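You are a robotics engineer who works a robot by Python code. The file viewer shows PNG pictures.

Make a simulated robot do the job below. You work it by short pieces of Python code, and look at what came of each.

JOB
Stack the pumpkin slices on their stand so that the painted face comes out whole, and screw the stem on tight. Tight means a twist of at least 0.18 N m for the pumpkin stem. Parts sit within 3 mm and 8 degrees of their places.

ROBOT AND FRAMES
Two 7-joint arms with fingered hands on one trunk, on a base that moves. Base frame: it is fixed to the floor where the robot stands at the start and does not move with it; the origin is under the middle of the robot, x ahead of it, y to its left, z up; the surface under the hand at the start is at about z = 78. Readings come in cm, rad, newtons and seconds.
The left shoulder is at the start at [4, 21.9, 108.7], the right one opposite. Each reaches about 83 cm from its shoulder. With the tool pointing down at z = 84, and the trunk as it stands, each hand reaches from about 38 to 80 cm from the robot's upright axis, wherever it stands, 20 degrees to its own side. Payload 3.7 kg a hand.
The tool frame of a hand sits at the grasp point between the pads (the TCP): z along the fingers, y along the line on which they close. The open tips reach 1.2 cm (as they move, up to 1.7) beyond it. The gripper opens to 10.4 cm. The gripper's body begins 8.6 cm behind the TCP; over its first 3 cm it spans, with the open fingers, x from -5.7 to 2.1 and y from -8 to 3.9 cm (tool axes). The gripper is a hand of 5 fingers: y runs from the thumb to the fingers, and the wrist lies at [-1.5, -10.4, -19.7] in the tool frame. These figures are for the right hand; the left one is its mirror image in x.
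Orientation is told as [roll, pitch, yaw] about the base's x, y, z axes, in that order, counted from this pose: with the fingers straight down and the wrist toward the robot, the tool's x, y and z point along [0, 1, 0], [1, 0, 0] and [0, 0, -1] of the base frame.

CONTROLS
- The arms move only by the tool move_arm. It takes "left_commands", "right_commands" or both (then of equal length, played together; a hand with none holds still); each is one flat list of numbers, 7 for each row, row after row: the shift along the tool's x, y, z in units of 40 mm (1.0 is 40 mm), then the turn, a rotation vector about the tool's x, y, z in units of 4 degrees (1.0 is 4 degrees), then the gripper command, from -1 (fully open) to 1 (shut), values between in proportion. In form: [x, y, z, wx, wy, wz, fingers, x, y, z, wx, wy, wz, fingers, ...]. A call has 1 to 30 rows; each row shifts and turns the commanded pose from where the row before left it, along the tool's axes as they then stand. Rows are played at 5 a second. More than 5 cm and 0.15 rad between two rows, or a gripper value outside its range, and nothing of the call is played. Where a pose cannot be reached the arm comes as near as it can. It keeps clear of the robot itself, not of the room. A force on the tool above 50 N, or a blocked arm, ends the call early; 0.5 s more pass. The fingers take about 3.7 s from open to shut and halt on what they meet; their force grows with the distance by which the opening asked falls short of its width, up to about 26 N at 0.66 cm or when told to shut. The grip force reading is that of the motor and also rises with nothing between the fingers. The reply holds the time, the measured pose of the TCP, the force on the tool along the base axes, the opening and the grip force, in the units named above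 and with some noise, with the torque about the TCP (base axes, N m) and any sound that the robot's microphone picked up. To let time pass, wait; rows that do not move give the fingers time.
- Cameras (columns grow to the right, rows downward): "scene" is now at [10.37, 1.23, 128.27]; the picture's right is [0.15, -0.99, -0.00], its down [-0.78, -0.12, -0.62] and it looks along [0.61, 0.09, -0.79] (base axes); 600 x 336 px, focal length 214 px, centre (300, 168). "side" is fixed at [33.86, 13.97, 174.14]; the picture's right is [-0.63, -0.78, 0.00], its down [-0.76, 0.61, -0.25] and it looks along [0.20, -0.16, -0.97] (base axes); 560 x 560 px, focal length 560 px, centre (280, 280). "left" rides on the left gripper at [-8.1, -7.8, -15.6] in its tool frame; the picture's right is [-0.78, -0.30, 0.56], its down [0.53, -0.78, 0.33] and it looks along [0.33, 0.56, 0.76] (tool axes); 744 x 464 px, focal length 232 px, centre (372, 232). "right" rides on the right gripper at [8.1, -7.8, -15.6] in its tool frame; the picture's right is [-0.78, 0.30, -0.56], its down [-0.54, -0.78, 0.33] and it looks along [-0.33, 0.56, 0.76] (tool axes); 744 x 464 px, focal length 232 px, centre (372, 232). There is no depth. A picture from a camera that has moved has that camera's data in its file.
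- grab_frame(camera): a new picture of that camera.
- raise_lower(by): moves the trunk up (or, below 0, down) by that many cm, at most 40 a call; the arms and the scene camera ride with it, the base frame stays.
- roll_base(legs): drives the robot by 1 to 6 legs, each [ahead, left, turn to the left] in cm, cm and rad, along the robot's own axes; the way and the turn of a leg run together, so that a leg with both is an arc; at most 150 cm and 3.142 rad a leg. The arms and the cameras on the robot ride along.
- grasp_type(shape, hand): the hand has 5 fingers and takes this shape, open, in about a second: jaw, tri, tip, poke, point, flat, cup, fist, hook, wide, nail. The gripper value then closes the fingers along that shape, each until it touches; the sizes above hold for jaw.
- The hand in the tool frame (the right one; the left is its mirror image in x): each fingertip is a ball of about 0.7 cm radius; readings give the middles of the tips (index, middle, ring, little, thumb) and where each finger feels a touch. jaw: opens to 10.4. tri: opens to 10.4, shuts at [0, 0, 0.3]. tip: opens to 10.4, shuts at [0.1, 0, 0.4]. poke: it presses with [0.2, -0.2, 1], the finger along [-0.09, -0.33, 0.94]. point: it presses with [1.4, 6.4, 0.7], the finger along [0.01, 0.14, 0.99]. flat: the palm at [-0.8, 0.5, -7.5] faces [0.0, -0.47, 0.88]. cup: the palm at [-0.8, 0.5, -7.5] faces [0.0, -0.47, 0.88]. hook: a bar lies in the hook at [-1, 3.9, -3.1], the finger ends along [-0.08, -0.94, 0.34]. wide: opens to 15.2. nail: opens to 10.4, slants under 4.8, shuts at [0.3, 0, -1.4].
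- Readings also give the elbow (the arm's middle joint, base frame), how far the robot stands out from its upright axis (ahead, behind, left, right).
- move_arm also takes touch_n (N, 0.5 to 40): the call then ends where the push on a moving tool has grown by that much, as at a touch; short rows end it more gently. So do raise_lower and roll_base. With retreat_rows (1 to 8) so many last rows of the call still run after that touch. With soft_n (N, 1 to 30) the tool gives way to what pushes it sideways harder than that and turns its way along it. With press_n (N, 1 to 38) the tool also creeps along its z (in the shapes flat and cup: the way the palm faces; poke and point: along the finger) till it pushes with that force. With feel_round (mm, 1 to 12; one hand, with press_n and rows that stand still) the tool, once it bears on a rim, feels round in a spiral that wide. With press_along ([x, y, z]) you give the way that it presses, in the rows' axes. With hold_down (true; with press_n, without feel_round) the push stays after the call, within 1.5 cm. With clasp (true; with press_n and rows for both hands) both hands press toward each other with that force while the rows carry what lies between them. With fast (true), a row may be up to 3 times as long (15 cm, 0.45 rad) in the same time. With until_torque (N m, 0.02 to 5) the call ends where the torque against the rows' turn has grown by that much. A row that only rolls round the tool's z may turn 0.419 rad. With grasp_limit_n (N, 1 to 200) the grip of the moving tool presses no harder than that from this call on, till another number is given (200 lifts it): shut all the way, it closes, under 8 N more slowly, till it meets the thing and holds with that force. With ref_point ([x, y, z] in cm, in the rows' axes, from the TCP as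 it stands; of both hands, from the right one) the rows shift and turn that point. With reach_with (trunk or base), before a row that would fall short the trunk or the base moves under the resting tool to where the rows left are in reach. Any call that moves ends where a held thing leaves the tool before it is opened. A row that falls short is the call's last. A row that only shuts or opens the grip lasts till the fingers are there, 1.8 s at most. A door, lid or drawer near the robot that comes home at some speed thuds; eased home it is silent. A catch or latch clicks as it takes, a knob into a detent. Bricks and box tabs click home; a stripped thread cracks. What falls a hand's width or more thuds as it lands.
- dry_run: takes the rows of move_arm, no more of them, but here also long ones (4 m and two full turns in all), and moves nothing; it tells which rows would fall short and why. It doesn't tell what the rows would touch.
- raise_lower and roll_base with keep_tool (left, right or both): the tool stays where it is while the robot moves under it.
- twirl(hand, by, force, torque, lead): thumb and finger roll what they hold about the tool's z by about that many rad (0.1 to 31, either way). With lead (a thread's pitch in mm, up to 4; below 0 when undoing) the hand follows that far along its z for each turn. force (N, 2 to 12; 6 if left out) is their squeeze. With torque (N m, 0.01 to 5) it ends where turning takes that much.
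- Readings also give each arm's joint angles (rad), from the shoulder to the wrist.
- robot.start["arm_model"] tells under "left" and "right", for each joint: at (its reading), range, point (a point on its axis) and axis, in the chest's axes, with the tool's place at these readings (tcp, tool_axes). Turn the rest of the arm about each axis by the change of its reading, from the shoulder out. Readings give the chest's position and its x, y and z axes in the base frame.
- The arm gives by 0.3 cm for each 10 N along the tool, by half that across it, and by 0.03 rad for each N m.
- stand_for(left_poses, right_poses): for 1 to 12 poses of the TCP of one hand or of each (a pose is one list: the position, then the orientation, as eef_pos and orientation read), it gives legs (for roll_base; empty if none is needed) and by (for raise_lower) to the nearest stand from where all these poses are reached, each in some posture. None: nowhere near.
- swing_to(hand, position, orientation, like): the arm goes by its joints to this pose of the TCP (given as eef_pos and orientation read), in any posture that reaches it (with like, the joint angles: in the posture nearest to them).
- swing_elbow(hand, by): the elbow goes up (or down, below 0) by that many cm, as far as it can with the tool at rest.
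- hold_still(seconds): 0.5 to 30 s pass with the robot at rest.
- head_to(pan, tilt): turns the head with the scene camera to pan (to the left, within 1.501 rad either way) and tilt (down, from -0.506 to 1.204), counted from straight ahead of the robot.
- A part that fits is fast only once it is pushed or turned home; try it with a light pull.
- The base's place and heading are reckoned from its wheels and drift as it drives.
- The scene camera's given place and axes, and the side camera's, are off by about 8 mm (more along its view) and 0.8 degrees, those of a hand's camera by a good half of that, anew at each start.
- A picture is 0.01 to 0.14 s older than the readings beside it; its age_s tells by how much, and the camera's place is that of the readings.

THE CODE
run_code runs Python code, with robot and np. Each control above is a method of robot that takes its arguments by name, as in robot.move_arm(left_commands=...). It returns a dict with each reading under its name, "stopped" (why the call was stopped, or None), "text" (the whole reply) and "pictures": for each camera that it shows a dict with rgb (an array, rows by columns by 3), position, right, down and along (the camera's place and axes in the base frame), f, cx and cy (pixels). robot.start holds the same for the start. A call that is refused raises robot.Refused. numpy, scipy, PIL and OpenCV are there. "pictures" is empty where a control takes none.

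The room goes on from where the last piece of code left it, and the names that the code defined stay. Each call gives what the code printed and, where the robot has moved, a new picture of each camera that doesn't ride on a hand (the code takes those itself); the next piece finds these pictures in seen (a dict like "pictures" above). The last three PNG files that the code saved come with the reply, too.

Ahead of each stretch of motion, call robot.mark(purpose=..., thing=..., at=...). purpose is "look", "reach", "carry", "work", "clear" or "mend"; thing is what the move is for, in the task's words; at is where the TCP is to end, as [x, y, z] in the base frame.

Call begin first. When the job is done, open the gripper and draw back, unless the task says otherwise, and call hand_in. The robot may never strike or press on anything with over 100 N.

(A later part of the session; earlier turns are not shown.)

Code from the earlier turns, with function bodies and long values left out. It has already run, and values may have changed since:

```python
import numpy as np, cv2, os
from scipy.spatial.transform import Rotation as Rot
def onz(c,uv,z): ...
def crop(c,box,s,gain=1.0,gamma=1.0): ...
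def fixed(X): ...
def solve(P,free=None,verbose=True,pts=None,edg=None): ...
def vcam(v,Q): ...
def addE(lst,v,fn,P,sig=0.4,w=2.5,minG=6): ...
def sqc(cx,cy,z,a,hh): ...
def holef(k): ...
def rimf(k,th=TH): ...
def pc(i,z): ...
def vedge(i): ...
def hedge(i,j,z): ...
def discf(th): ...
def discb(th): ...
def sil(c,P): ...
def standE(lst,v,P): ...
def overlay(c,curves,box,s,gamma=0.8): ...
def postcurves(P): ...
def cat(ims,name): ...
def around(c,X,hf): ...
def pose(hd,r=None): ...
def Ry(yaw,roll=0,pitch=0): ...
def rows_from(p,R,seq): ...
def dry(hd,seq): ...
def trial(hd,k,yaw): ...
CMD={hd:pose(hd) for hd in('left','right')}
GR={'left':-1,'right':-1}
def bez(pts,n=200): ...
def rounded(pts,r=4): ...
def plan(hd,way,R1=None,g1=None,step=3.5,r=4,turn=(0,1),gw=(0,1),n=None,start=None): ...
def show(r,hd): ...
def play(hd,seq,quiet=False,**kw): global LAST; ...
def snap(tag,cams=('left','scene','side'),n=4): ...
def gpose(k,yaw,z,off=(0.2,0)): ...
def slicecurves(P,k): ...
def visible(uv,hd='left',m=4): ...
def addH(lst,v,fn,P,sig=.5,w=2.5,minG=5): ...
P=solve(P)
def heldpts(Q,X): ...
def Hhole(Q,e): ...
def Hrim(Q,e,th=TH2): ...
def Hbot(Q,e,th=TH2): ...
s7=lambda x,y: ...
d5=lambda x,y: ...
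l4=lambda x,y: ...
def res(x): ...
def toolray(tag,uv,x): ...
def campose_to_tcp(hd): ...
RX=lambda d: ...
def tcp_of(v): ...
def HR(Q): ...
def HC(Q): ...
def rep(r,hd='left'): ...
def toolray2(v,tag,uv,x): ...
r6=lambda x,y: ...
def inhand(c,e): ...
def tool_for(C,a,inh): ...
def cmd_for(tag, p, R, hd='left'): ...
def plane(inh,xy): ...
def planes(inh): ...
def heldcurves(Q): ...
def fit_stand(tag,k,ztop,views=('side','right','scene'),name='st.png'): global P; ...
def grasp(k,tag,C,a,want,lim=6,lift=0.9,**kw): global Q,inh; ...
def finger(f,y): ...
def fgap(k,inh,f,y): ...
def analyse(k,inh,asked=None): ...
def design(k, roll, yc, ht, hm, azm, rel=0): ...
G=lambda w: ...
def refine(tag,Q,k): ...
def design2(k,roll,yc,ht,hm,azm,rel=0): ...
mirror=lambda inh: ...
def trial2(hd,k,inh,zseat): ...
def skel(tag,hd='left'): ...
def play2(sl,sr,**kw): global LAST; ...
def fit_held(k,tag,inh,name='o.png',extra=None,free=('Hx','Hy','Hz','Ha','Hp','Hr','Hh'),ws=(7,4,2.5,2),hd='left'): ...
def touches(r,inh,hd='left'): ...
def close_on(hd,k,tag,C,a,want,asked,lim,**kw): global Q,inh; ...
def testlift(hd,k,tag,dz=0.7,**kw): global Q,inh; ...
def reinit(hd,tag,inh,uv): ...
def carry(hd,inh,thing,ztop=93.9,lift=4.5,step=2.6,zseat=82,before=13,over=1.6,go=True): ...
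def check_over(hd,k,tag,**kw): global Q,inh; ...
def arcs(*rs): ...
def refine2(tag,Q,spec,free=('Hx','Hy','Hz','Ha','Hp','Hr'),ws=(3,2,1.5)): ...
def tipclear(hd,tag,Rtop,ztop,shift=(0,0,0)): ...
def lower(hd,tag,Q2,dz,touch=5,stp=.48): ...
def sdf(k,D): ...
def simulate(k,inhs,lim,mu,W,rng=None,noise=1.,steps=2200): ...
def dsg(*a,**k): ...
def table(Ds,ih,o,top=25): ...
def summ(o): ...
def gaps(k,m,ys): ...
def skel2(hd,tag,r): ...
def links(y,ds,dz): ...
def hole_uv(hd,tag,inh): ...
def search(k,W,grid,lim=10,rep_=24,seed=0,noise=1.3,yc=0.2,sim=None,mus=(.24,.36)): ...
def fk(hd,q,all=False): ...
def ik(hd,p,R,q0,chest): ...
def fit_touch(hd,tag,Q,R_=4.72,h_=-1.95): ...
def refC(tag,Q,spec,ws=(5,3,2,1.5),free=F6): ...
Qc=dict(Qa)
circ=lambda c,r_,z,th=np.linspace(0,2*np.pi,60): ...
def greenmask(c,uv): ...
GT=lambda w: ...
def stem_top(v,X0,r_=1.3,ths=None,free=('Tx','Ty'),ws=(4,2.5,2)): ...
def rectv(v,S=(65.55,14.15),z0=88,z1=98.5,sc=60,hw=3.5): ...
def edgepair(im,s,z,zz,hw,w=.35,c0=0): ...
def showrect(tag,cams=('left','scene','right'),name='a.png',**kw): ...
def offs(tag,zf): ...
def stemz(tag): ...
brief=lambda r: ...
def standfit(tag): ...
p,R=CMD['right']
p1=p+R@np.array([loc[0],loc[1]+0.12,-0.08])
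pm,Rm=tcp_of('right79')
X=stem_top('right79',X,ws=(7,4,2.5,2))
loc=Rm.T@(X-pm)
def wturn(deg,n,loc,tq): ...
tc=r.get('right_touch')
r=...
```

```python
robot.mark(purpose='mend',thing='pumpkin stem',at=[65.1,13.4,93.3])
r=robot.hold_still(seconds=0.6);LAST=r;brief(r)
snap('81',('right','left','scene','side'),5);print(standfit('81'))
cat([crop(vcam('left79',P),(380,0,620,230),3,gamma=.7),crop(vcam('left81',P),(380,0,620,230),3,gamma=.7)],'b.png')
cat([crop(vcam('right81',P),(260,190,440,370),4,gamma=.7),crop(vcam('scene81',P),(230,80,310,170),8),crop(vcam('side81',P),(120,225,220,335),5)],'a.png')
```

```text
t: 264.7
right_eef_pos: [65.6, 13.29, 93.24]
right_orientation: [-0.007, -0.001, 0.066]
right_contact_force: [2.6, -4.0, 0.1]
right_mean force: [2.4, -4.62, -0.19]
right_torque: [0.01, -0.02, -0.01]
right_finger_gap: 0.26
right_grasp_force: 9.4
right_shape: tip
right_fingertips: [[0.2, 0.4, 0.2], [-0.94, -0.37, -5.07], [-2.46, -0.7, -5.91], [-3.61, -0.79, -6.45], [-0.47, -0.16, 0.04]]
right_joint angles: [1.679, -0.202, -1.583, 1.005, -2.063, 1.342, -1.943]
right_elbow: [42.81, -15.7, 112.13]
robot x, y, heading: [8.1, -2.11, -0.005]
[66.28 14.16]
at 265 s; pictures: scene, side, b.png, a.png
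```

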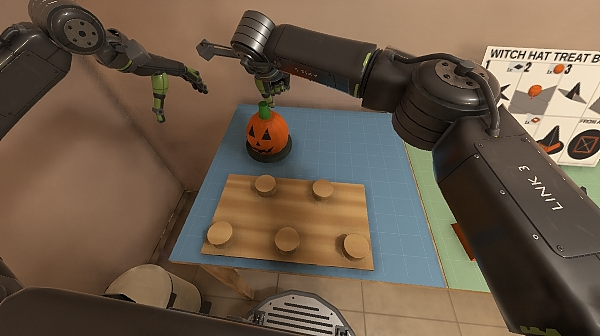

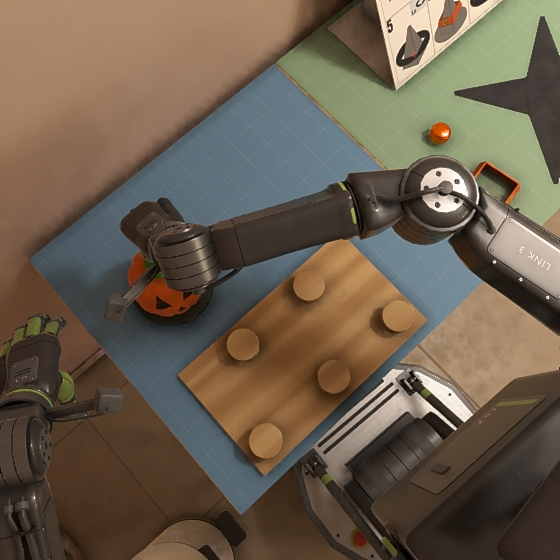

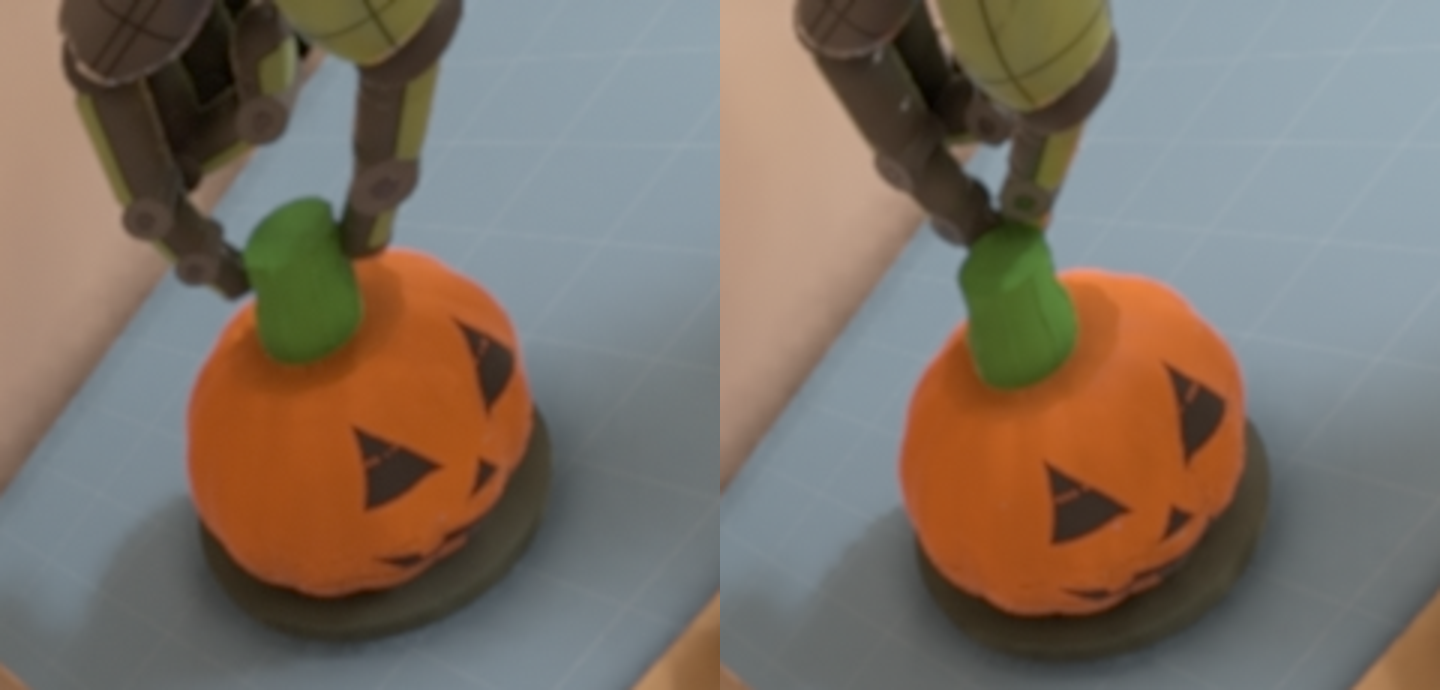

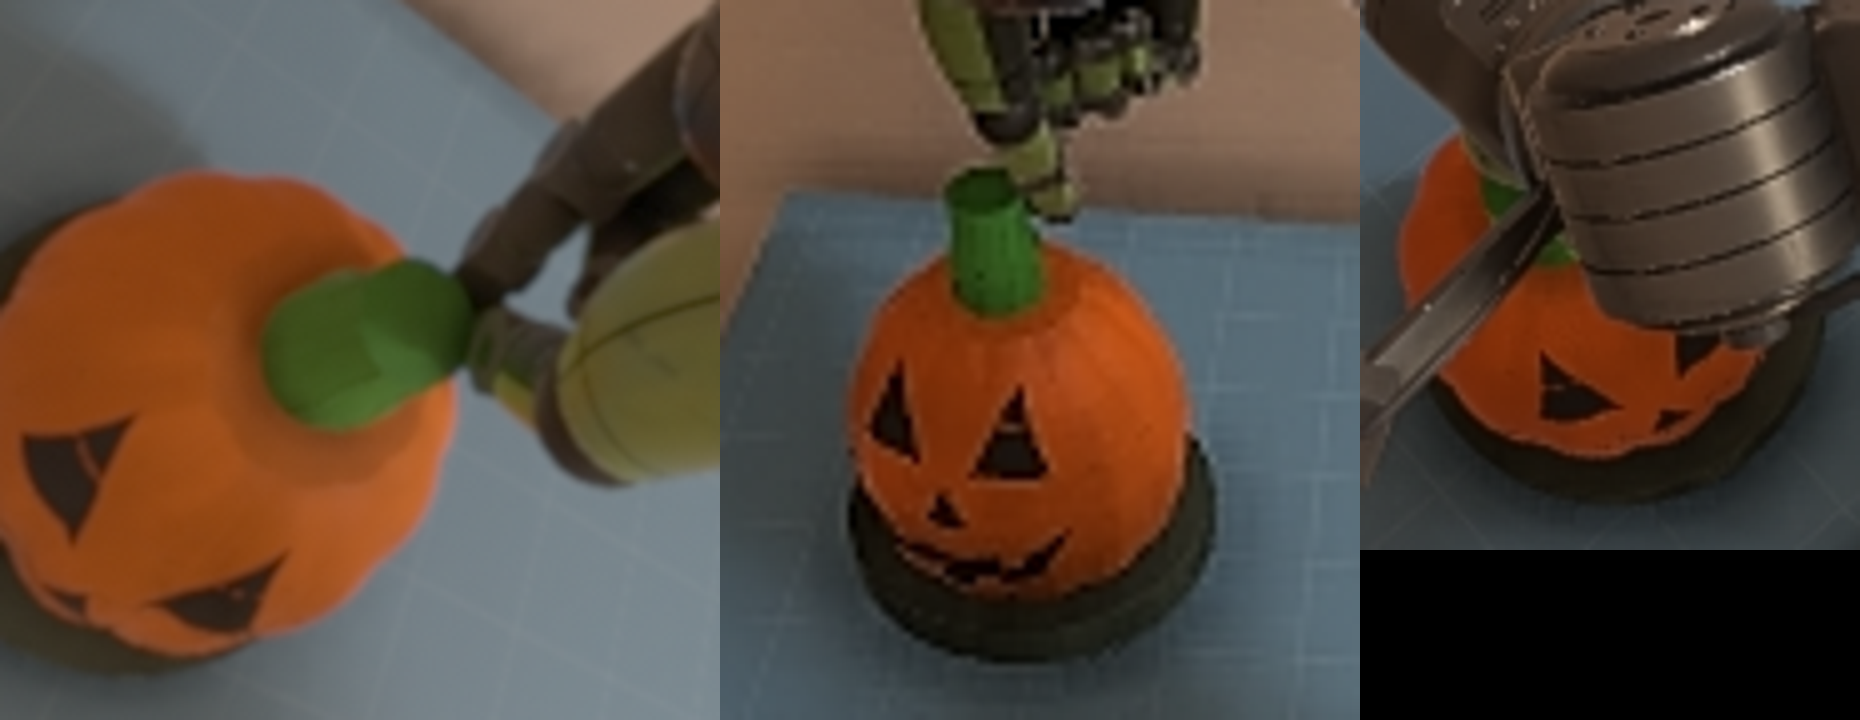

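```python
p,R=CMD['right'];d=np.array([0.46,-0.89,0]);print(p)
seq=plan('right',[p+d*1.5],n=7);seq+=[seq[-1]]*2
r=play('right',seq,quiet=True,grasp_limit_n=10);rep(r,'right')
snap('82',('right','left','scene','side'),5)
cat([crop(vcam('left79',P),(380,0,620,230),3,gamma=.7),crop(vcam('left82',P),(380,0,620,230),3,gamma=.7)],'b.png')
cat([crop(vcam('right82',P),(260,190,440,370),4,gamma=.7),crop(vcam('scene82',P),(230,80,310,170),8),crop(vcam('side82',P),(120,225,220,335),5)],'a.png')
```

```text
[65.2  13.6  93.16]
t 265.9 stopped in row 4 (right hand): the held thing left the tool; the commanded pose is now the measured one tcp [65.57, 12.78, 93.31] F [0.4, 0.6, 1.0] Ftool [ 0.6  0.4 -1. ] Ttool [-0.01  0.03 -0.02] gap 0.0 grip 10.2
  tips [[0.3, 0.18, 0.29], [-0.92, -0.41, -5.65], [-2.54, -0.59, -6.4], [-3.71, -0.66, -6.81], [-0.49, -0.04, 0.1]]
  touch None
at 266 s; pictures: scene, side, b.png, a.png
```

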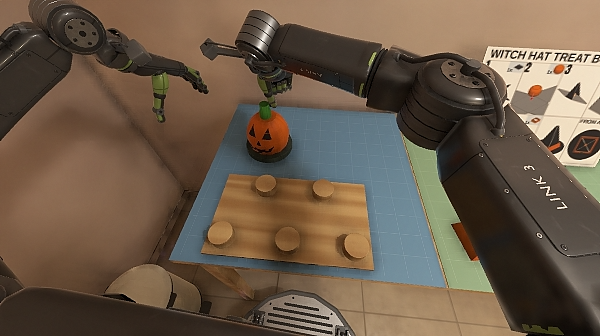

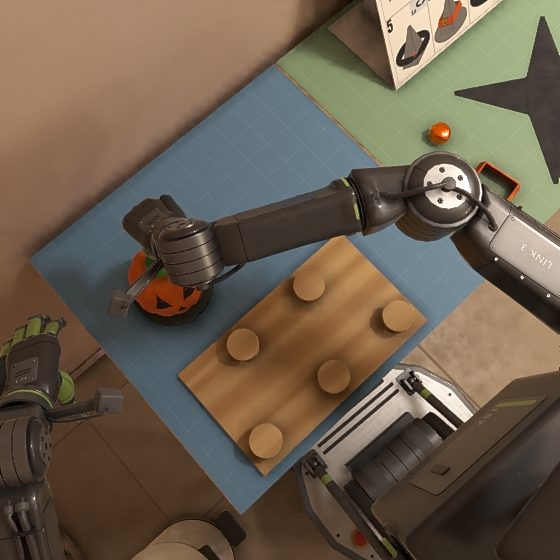

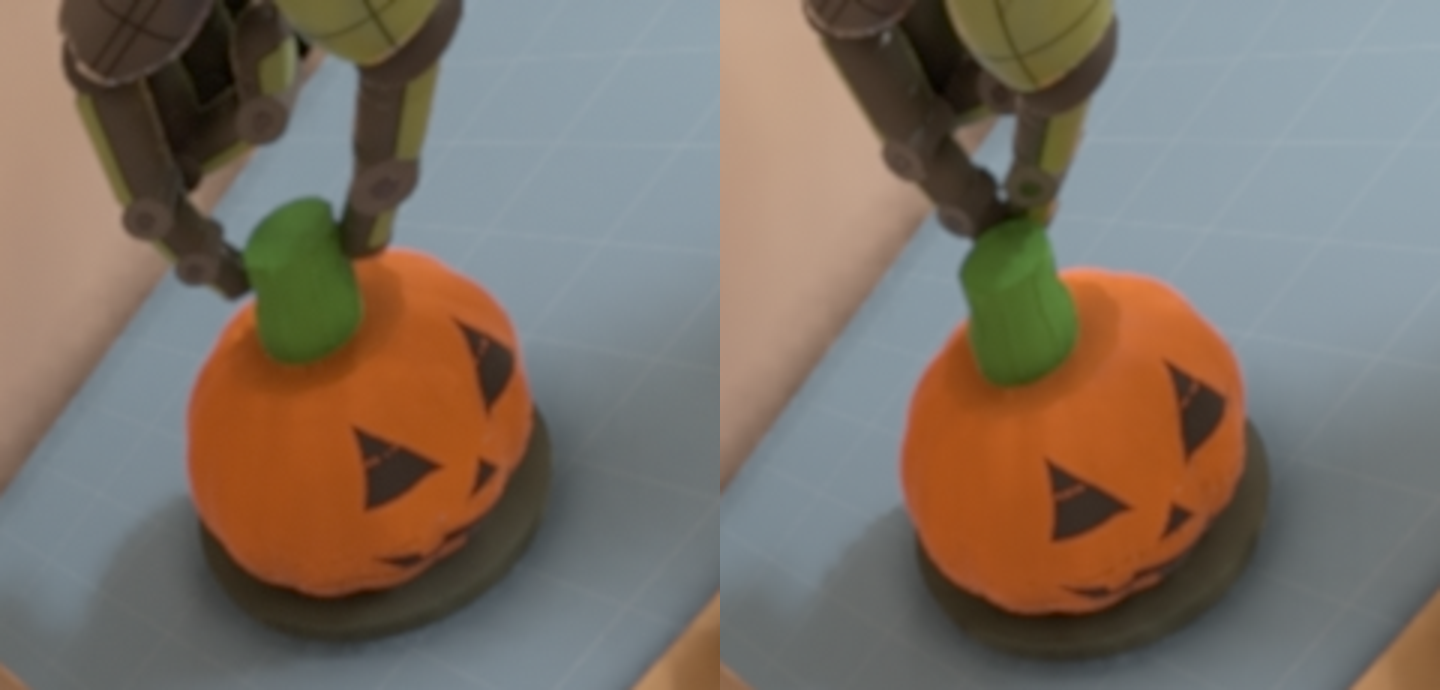

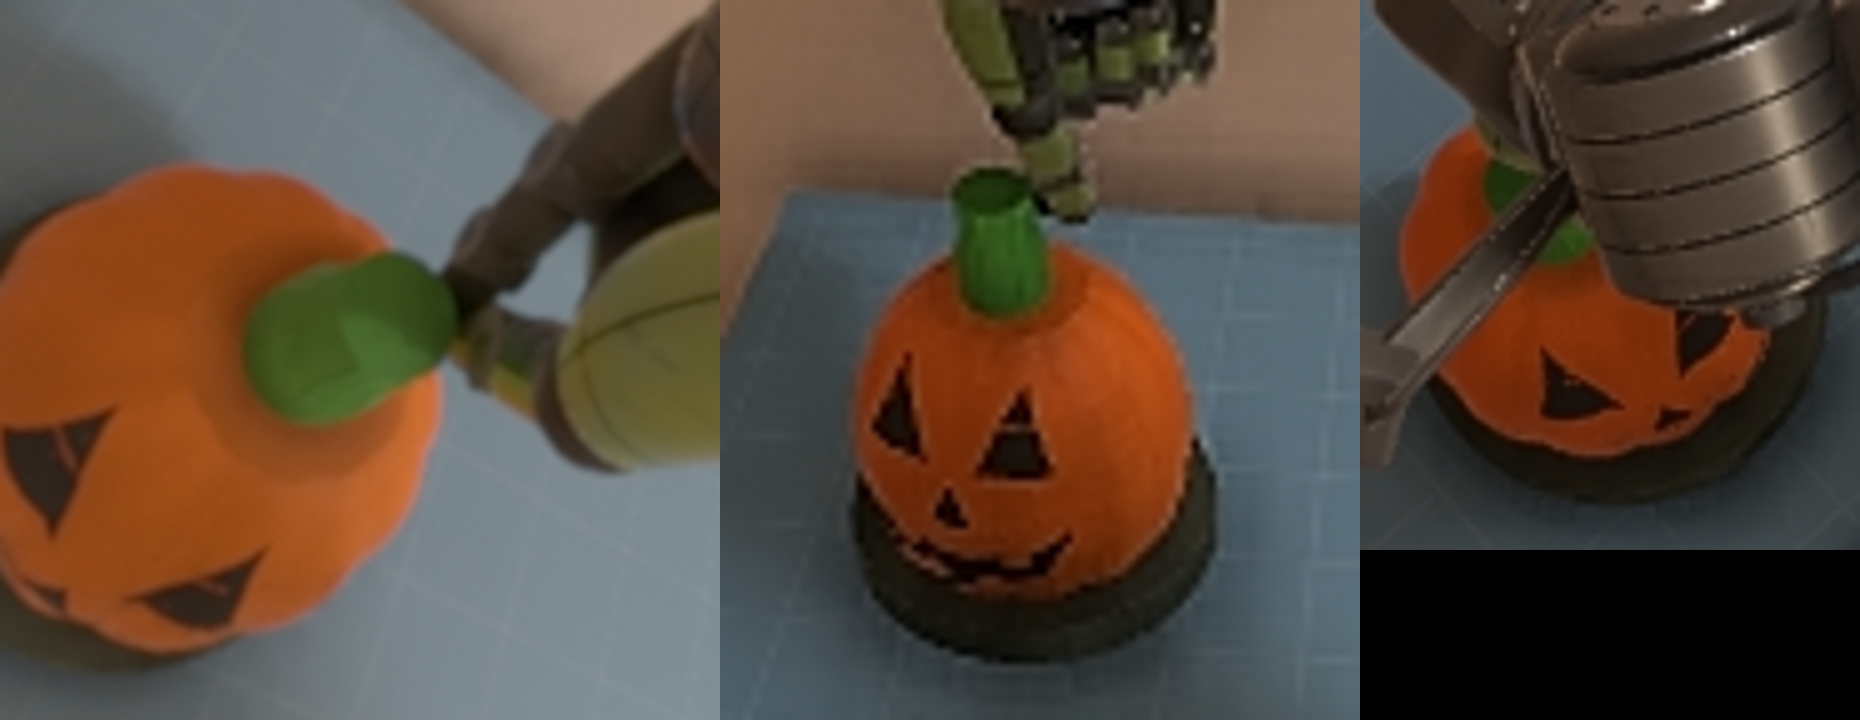

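```python
def eyes(v,box):
    c=vcam(v,P);im=np.array(crop(c,box,6)).astype(float);m=((im[...,0]<.5*np.percentile(im[...,0],70))&(im[...,0]>=im[...,1]*.98)).astype(np.uint8)
    n,lab,st,cen=cv2.connectedComponentsWithStats(cv2.morphologyEx(m,cv2.MORPH_CLOSE,np.ones((9,9))));return [(st[i,4],(cen[i]/6+box[:2]).round(2).tolist()) for i in range(1,n) if st[i,4]>100]
for v in('left71','left79','left82'): print(v,eyes(v,(470,90,570,190)))
for v in('scene71','scene79','scene82'): print(v,eyes(v,(248,118,290,155)))
def rimfit(v,X0,rs):
    Q=dict(Qc);Q.update(Hx=X0[0],Hy=X0[1],Hz=89.8,Ha=X0[2])
    for w in(5,3,2):
        L=[];addE(L,v,lambda Q,e,th=arcs(*rs):Hrim(Q,e,th),Q,.5,w,.6);Q=solve(Q,['Hx','Hy'],w==2,[],L)
    return Q
cat([crop(vcam('left71',P),(440,60,540,160),6,gamma=.7),crop(vcam('left76',P),(440,55,540,155),6,gamma=.7),crop(vcam('left82',P),(440,60,540,160),6,gamma=.7)],'a.png')
showrect('82',S=(64.85,14.7),z0=86,z1=96,name='b.png')
```

```text
left71 [(np.int32(294), [475.46, 99.73]), (np.int32(940), [485.0, 105.38]), (np.int32(6635), [537.53, 118.21]), (np.int32(2190), [475.12, 113.73]), (np.int32(34076), [541.56, 171.62]), (np.int32(12130), [508.71, 153.91]), (np.int32(1183), [538.38, 153.6])]
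left79 [(np.int32(3330), [487.53, 114.9]), (np.int32(7980), [543.38, 121.66]), (np.int32(33745), [547.21, 171.76]), (np.int32(12611), [510.0, 156.56]), (np.int32(1146), [541.38, 158.02])]
left82 [(np.int32(2047), [483.66, 125.15]), (np.int32(9914), [538.92, 136.98]), (np.int32(25673), [551.0, 173.19]), (np.int32(12337), [499.83, 168.54]), (np.int32(1561), [532.31, 173.06])]
scene71 [(np.int32(11886), [267.44, 148.83]), (np.int32(1575), [258.78, 132.05]), (np.int32(1765), [274.69, 132.91]), (np.int32(355), [266.93, 142.54])]
Traceback (most recent call last):
  File "code136", line 5, in <module>
    for v in('scene71','scene79','scene82'): print(v,eyes(v,(248,118,290,155)))
                                                     ~~~~^^^^^^^^^^^^^^^^^^^^^
  File "code136", line 2, in eyes
    c=vcam(v,P);im=np.array(crop(c,box,6)).astype(float);m=((im[...,0]<.5*np.percentile(im[...,0],70))&(im[...,0]>=im[...,1]*.98)).astype(np.uint8)
  File "code5", line 53, in vcam
    q=corr(VIEWS[v][0],VIEWS[v][1],Q)
           ~~~~~^^^
KeyError: 'scene79'
at 266 s; pictures: none, as the robot has not moved
```

```python
print(eyes('scene82',(244,118,290,155)))
def ang(v,uvs,z=87):
    c=vcam(v,P);a,b=[onz(c,u,z) for u in uvs];d=a-b;m=(a+b)/2;an=np.arctan2(-d[0],d[1]);print(v,'angle',np.degrees(an).round(1),'eye dist',np.linalg.norm(d).round(2),'centre',(m[:2]+4.8*np.array([np.cos(an),np.sin(an)])).round(2))
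ang('left71',[(508.71,153.91),(537.53,118.21)]);ang('left79',[(510,156.56),(543.38,121.66)]);ang('left82',[(499.83,168.54),(538.92,136.98)])
cat([crop(vcam('left71',P),(440,60,540,160),6,gamma=.7),crop(vcam('left76',P),(440,55,540,155),6,gamma=.7),crop(vcam('left82',P),(440,60,540,160),6,gamma=.7)],'a.png')
showrect('82',S=(64.85,14.7),z0=86,z1=96,name='b.png')
```

```text
[(np.int32(157), [264.33, 118.69]), (np.int32(1215), [252.28, 132.43]), (np.int32(9961), [266.16, 149.69]), (np.int32(1859), [266.93, 136.06]), (np.int32(391), [258.7, 143.99])]
left71 angle 3.5 eye dist 4.49 centre [65.59 13.96]
left79 angle -2.2 eye dist 4.5 centre [65.26 13.47]
left82 angle -11.2 eye dist 4.52 centre [64.74 14.35]
at 266 s; pictures: a.png, b.png
```

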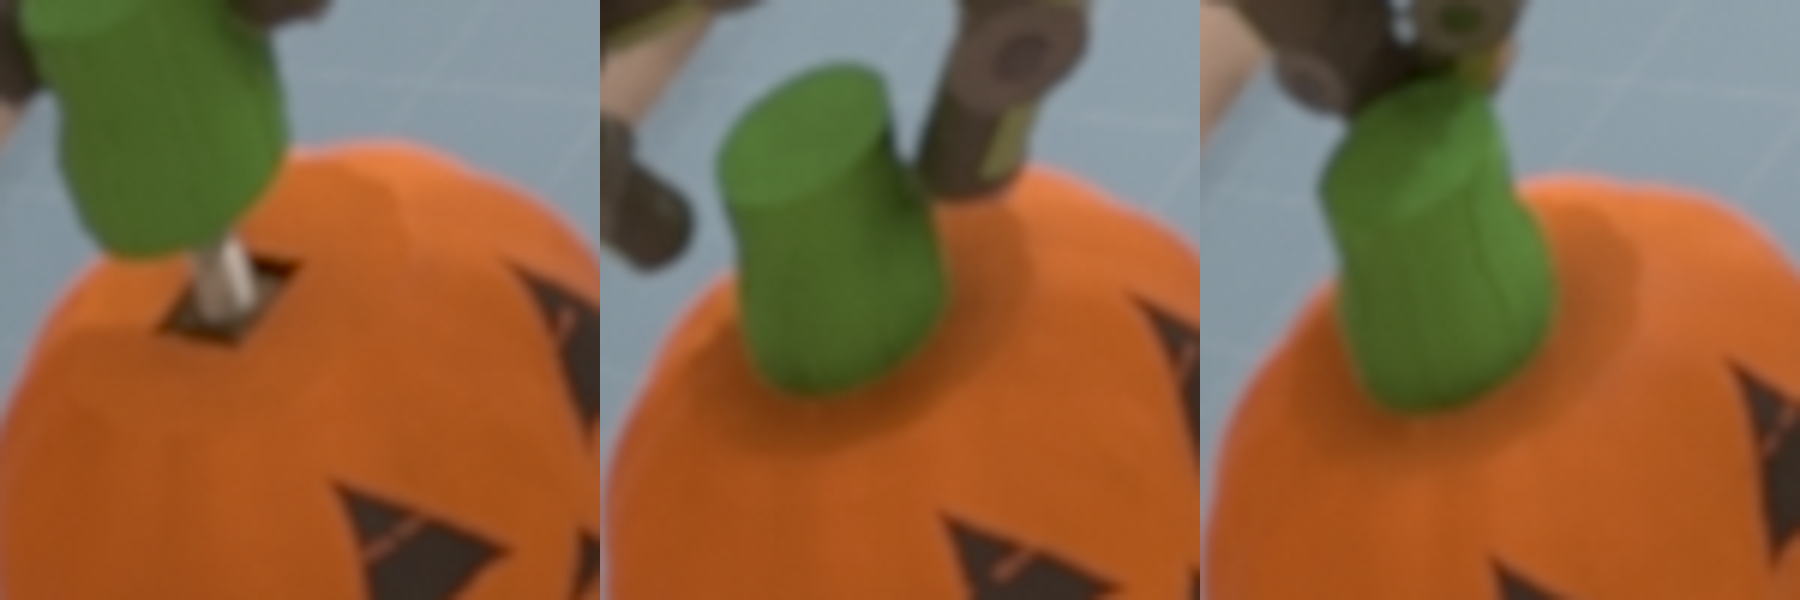

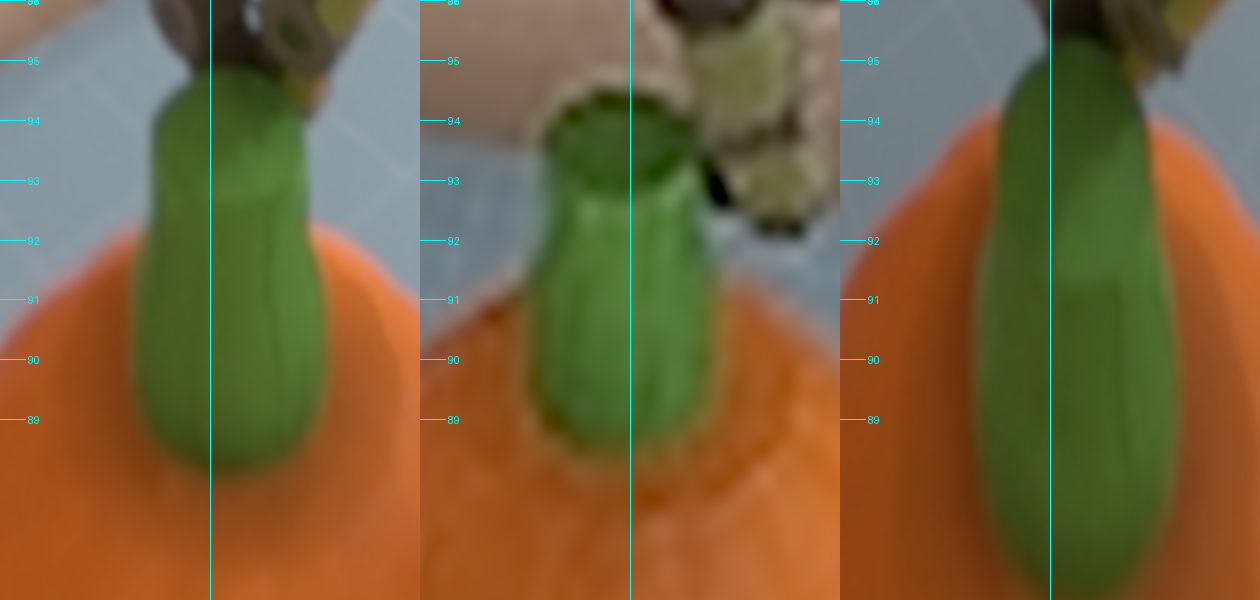

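```python
X=stem_top('right82',[64.5,14.6,93.82],ths=np.radians(np.arange(200,400,6.)),ws=(8,5,3,2));print(X)
p1,R1=cmd_for('82',np.array([X[0],X[1],95.9]),Ry(30),'right');p0=CMD['right'][0];GR['right']=1
robot.mark(purpose='mend',thing='pumpkin stem',at=[float(X[0]),float(X[1]),92.9])
seq=plan('right',[p0+[.15,-.3,2.8],p1],R1,g1=GT(6),gw=(.3,1),turn=(.25,1),n=8,r=1.5)
r=play('right',seq,quiet=True);rep(r,'right')
if not r['stopped']:
    r=robot.grasp_type(shape='tri',hand='right');LAST=r;GR['right']=-1;rep(r,'right')
    snap('83',('right','left'),4);p,R=tcp_of('right83');X=stem_top('right83',X,ths=np.radians(np.arange(200,420,6.)),ws=(8,5,3,2));print(p,X,R.T@(X-p))
    cat([overlay(vcam('right83',P),[circ(X,1.3,X[2])],(270,170,480,390),3.5),crop(vcam('left83',P),(380,0,620,230),3,gamma=.7)],'o.png')
```

```text
rms 1.207487536068671 34
Tx=64.474±0.018, Ty=14.463±0.021, Tr=1.277±0.015
[64.47 14.46 93.82]
t 267.9 None tcp [64.65, 14.53, 95.93] F [0.3, 0.0, 0.5] Ftool [-0.1  0.3 -0.5] Ttool [-0.01  0.03 -0.03] gap 6.0 grip 0.0
  tips [[0.1, 3.64, 0.52], [-0.88, -0.29, -4.68], [-2.51, -0.73, -5.66], [-3.59, -0.79, -6.26], [-0.18, -3.87, 0.26]]
  touch None
t 268.8 None tcp [64.65, 14.52, 95.92] F [0.4, 0.2, -0.4] Ftool [-0.   0.4  0.4] Ttool [ 0.03 -0.02  0.01] gap 9.6 grip 0.1
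  tips [[0.81, 5.45, 0.37], [-0.82, 5.44, 0.5], [-2.51, -0.73, -5.66], [-3.59, -0.79, -6.26], [0.0, -5.92, 0.14]]
  touch None
rms 0.8232264700511741 36
Tx=64.600±0.017, Ty=14.574±0.015, Tr=1.295±0.013
[64.55 14.52 95.96] [64.6  14.57 93.82] [0.02 0.08 2.14]
at 270 s; pictures: scene, side, o.png
```

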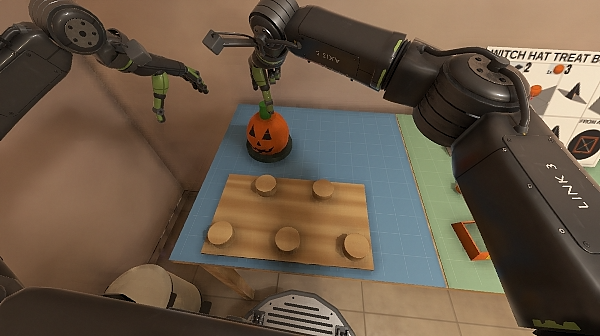

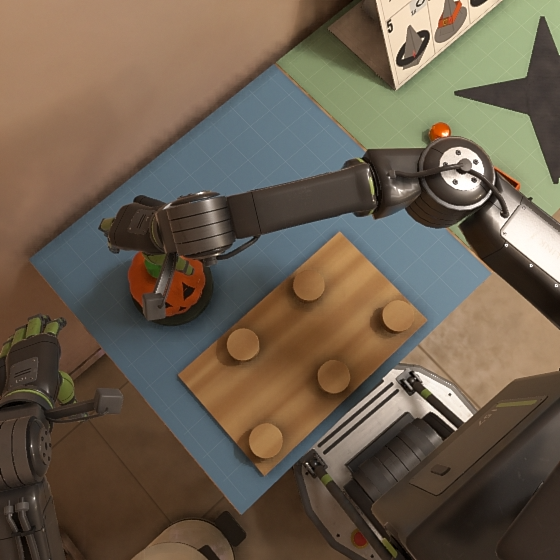

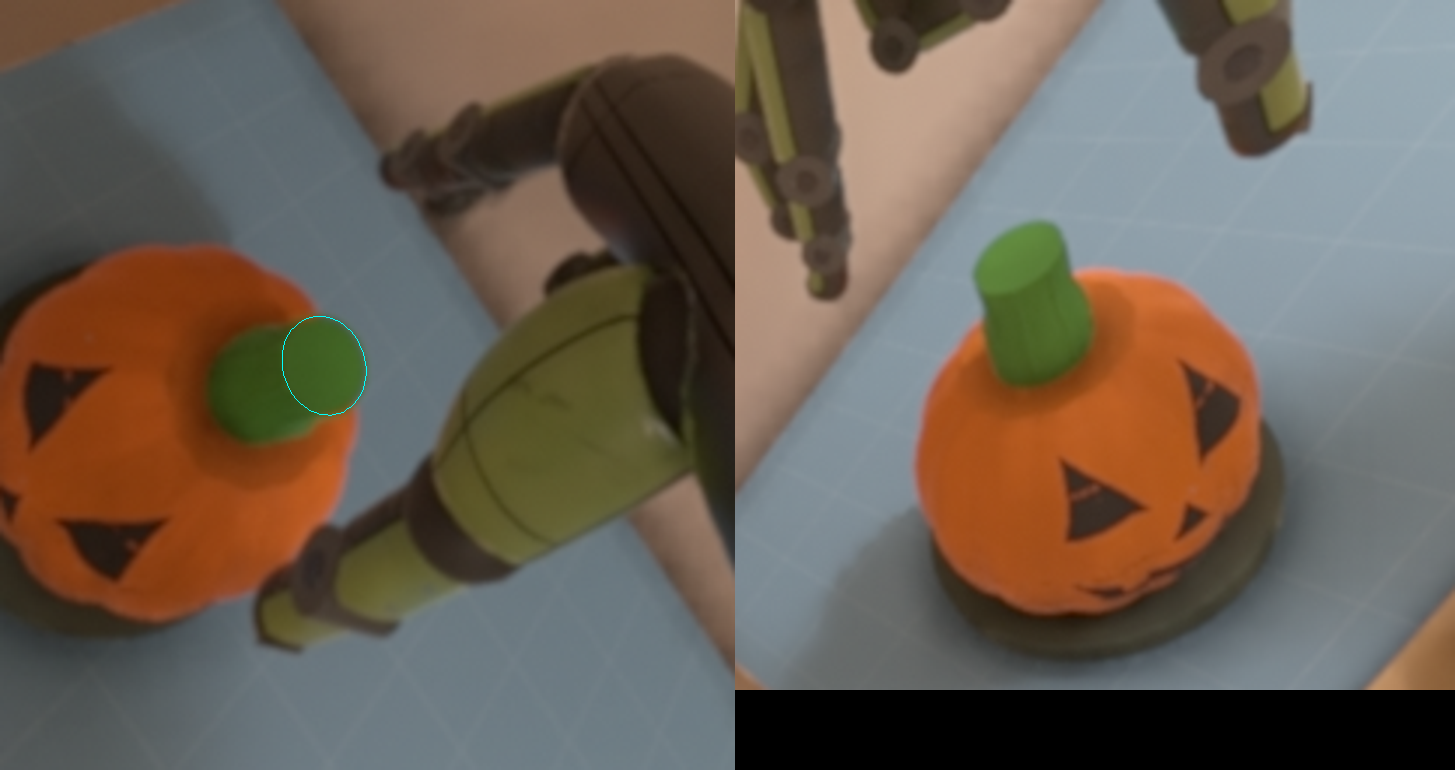

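```python
p1,R1=cmd_for('83',np.array([X[0],X[1],92.95]),Ry(30),'right')
r=play('right',plan('right',[p1],R1,g1=GT(3.9),gw=(-.3,.6),n=6),quiet=True);rep(r,'right')
snap('84',('right',),3);p,R=tcp_of('right84');X=stem_top('right84',X,ths=np.radians(np.arange(200,420,6.)),ws=(6,4,2));loc=R.T@(X-p);print(p,X,loc)
if np.hypot(*loc[:2])<.3:
    p,R=CMD['right'];r=play('right',[(p,R,1)]*4,quiet=True,grasp_limit_n=7.8);rep(r,'right')
    snap('85',('right','left'),3);p,R=tcp_of('right85');X=stem_top('right85',X,ths=np.radians(np.arange(200,420,6.)),ws=(6,4,2));loc=R.T@(X-p);print(loc)
    cat([overlay(vcam('right85',P),[circ(X,1.3,X[2])],(270,170,480,390),3.5),crop(vcam('left85',P),(380,0,620,230),3,gamma=.7)],'o.png')
```

```text
t 273.1 None tcp [64.71, 14.41, 92.71] F [-1.1, 0.3, -0.8] Ftool [ 0.8 -0.8  0.8] Ttool [ 0.03 -0.02  0.02] gap 3.9 grip 0.1
  tips [[0.85, 2.7, 0.44], [-0.9, 2.62, 0.4], [-2.49, -0.65, -5.56], [-3.59, -0.79, -6.26], [0.05, -2.62, 0.34]]
  touch None
rms 1.2268176148681136 37
Tx=64.516±0.016, Ty=14.660±0.019, Tr=1.338±0.016
[64.69 14.55 92.79] [64.52 14.66 93.82] [ 0.19 -0.1  -1.03]
t 275.4 None tcp [64.74, 14.37, 92.73] F [0.47, -0.18, 0.36] Ftool [-0.4  0.3 -0.4] Ttool [-0.   -0.04 -0.02] gap 2.3 grip 6.7
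  tips [[0.91, 1.73, 0.46], [-0.92, 1.36, 0.41], [-2.62, -0.73, -6.45], [-3.68, -0.63, -6.9], [0.02, -2.21, 0.25]]
  touch [[0.71, 1.35, 0.52], [-0.48, 1.13, 0.73], None, None, [0.28, -1.54, 0.3]]
rms 1.255812799728913 33
Tx=64.560±0.017, Ty=14.667±0.019, Tr=1.348±0.016
[ 0.22 -0.06 -1.02]
at 275 s; pictures: scene, side, o.png
```

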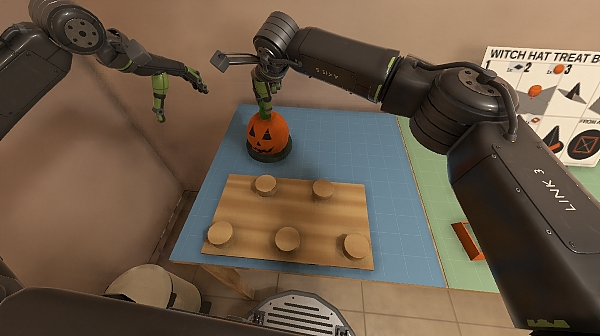

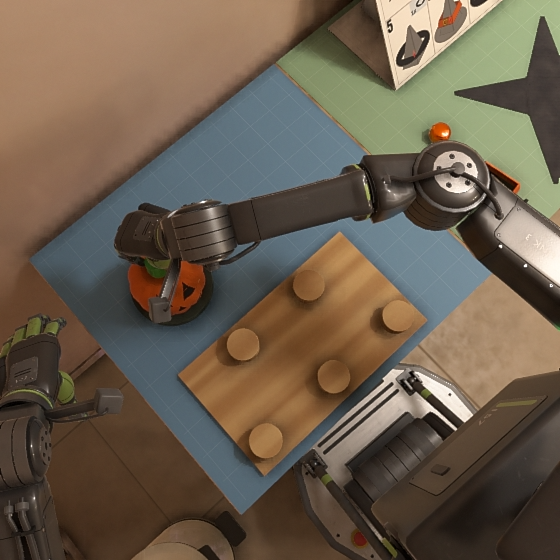

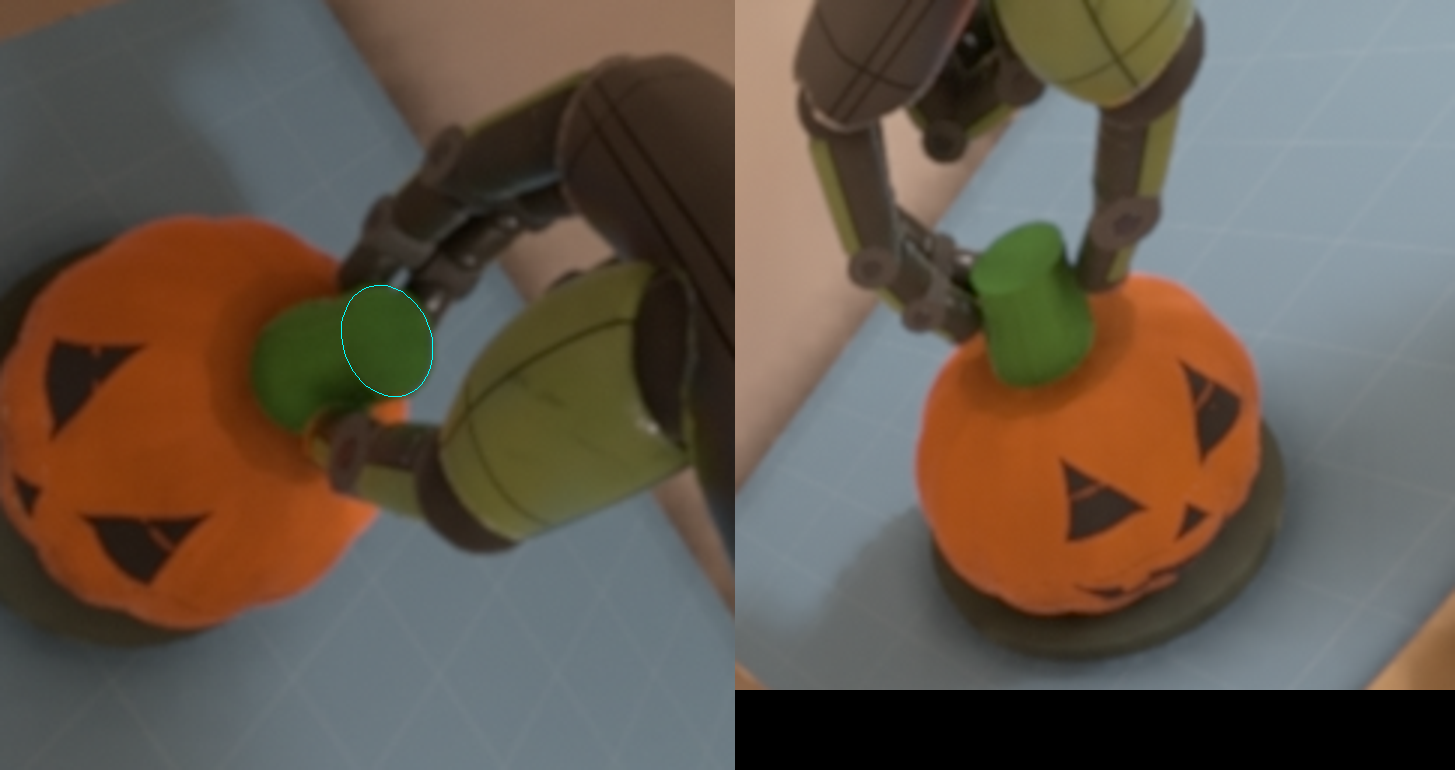

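```python
robot.mark(purpose='work',thing='pumpkin stem',at=[float(X[0]),float(X[1]),92.7])
def pang(tag):
    e=sorted(eyes('left'+tag,(475,112,562,195)),key=lambda x:-x[0]);a=min(e[:4],key=lambda x:np.hypot(x[1][0]-499.8,x[1][1]-168.5));b=min(e[:4],key=lambda x:np.hypot(x[1][0]-538.9,x[1][1]-137));ang('left'+tag,[a[1],b[1]])
def wturn(deg,n,loc,tq,hold=2,**kw):
    p,R=CMD['right'];l=np.array([loc[0],loc[1],0]);c=p+R@l;seq=[]
    for i in range(1,n+1):
        Ri=R@Rot.from_euler('z',deg*i/n,degrees=True).as_matrix();seq.append((c-Ri@l,Ri,1))
    r=play('right',seq+[seq[-1]]*hold,quiet=True,until_torque=tq,**kw);rep(r,'right');print(np.degrees(r['right_orientation']));return r
p,R=CMD['right'];r=play('right',[(p+R@[.1,0,0],R,1)]*4,quiet=True,grasp_limit_n=20,press_n=5);rep(r,'right')
f=np.array(r.get('right_mean force',r['right_contact_force']));tc=r.get('right_touch')
if np.hypot(*f[:2])<3 and tc and all(tc[i] for i in(0,1,4)):
    r=wturn(10,5,[.15,-.1],0.26,press_n=5)
snap('86',('right','left'),3);pang('85');pang('86')
cat([crop(vcam('right86',P),(270,170,480,390),3.5,gamma=.7),crop(vcam('left86',P),(380,0,620,230),3,gamma=.7)],'o.png')
```

```text
t 276.4 None tcp [64.76, 14.36, 92.7] F [1.83, -2.26, 5.43] Ftool [-2.9  0.5 -5.4] Ttool [-0.04 -0.05 -0.02] gap 1.96 grip 20.2
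  tips [[0.82, 1.67, 0.42], [-0.92, 1.36, 0.41], [-2.51, -0.48, -6.49], [-3.7, -0.58, -7.05], [0.01, -2.09, 0.27]]
  touch [[0.63, 1.35, 0.43], [-0.52, 1.06, 0.94], None, None, [0.12, -1.61, 0.32]]
t 278.4 None tcp [64.62, 14.48, 92.8] F [2.03, -1.21, 4.95] Ftool [-1.9  1.5 -4.9] Ttool [-0.    0.   -0.21] gap 1.89 grip 19.5
  tips [[0.86, 1.55, 0.43], [-0.99, 1.42, 0.36], [-2.51, -0.48, -6.49], [-3.7, -0.58, -7.05], [-0.3, -2.04, 0.14]]
  touch [[0.66, 1.27, 0.37], [-0.71, 1.06, 0.66], None, None, [-0.19, -1.62, 0.32]]
[-0.29 -0.46 20.57]
left85 angle -11.2 eye dist 4.54 centre [64.76 14.35]
left86 angle -11.2 eye dist 4.52 centre [64.74 14.35]
at 278 s; pictures: scene, side, o.png
```

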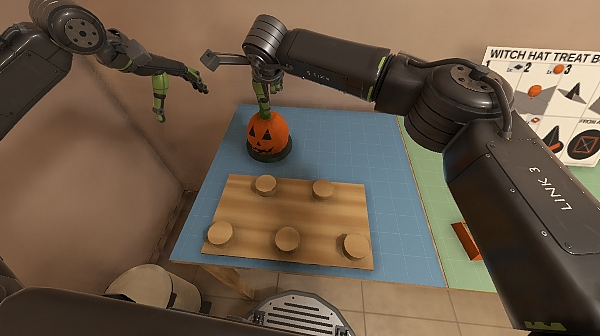

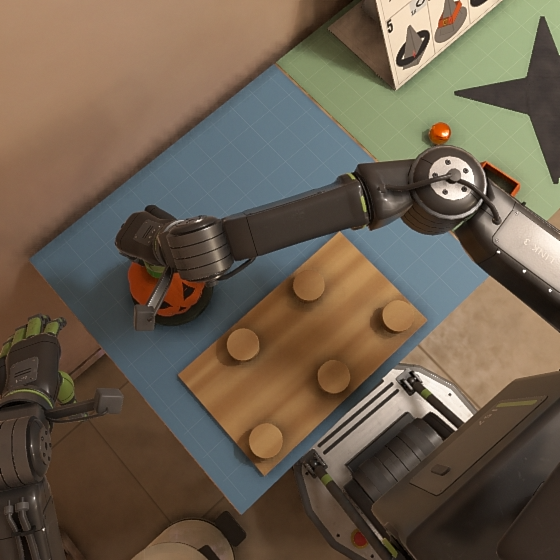

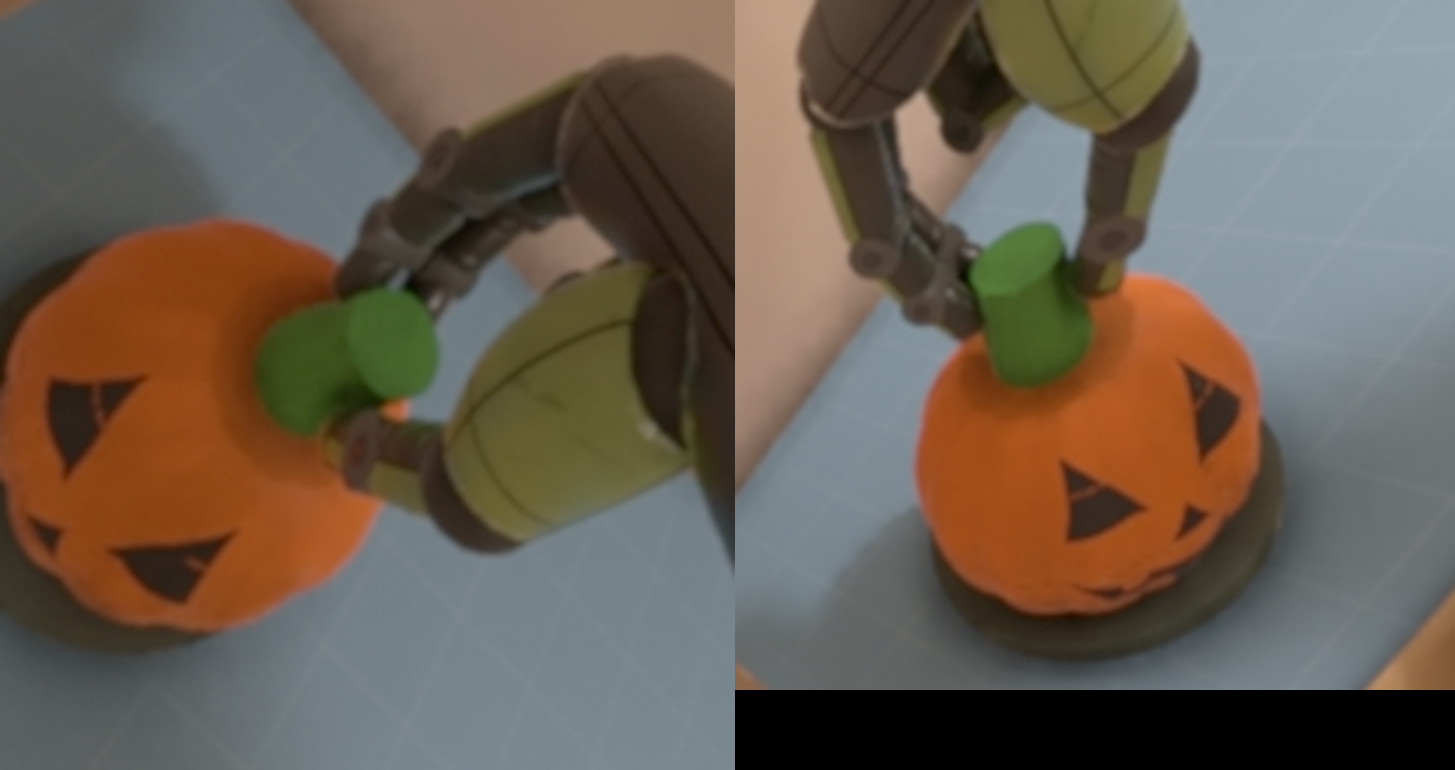

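```python
r=wturn(9,6,[.05,-.15],0.08,press_n=6,hold=3)
print([l for l in r['text'].split('\n') if 'torque' in l or 'sound' in l])
snap('87',('right','left'),5);pang('87')
cat([crop(vcam('right87',P),(270,170,480,390),3.5,gamma=.7),crop(vcam('left87',P),(380,0,620,230),3,gamma=.7)],'o.png')
cat([crop(vcam('left'+t,P),(450,68,510,134),8,gamma=.6) for t in('83','86','87')],'a.png')
```

```text
t 280.4 None tcp [64.72, 14.35, 92.8] F [0.45, -6.04, 6.1] Ftool [-6.  -0.7 -6.1] Ttool [-0.06  0.02 -0.19] gap 1.81 grip 19.7
  tips [[0.86, 1.55, 0.43], [-0.8, 1.38, 0.33], [-2.51, -0.48, -6.49], [-3.7, -0.58, -7.05], [-0.26, -2.05, 0.22]]
  touch [[0.79, 1.21, 0.36], [-0.42, 1.13, 0.83], None, None, [-0.12, -1.61, 0.29]]
[-0.17 -0.4  11.69]
['left_torque: [0.01, 0.02, -0.02]', 'right_torque: [0.03, -0.05, 0.19]']
left87 angle -11.5 eye dist 4.51 centre [64.73 14.34]
at 280 s; pictures: scene, side, o.png, a.png
```

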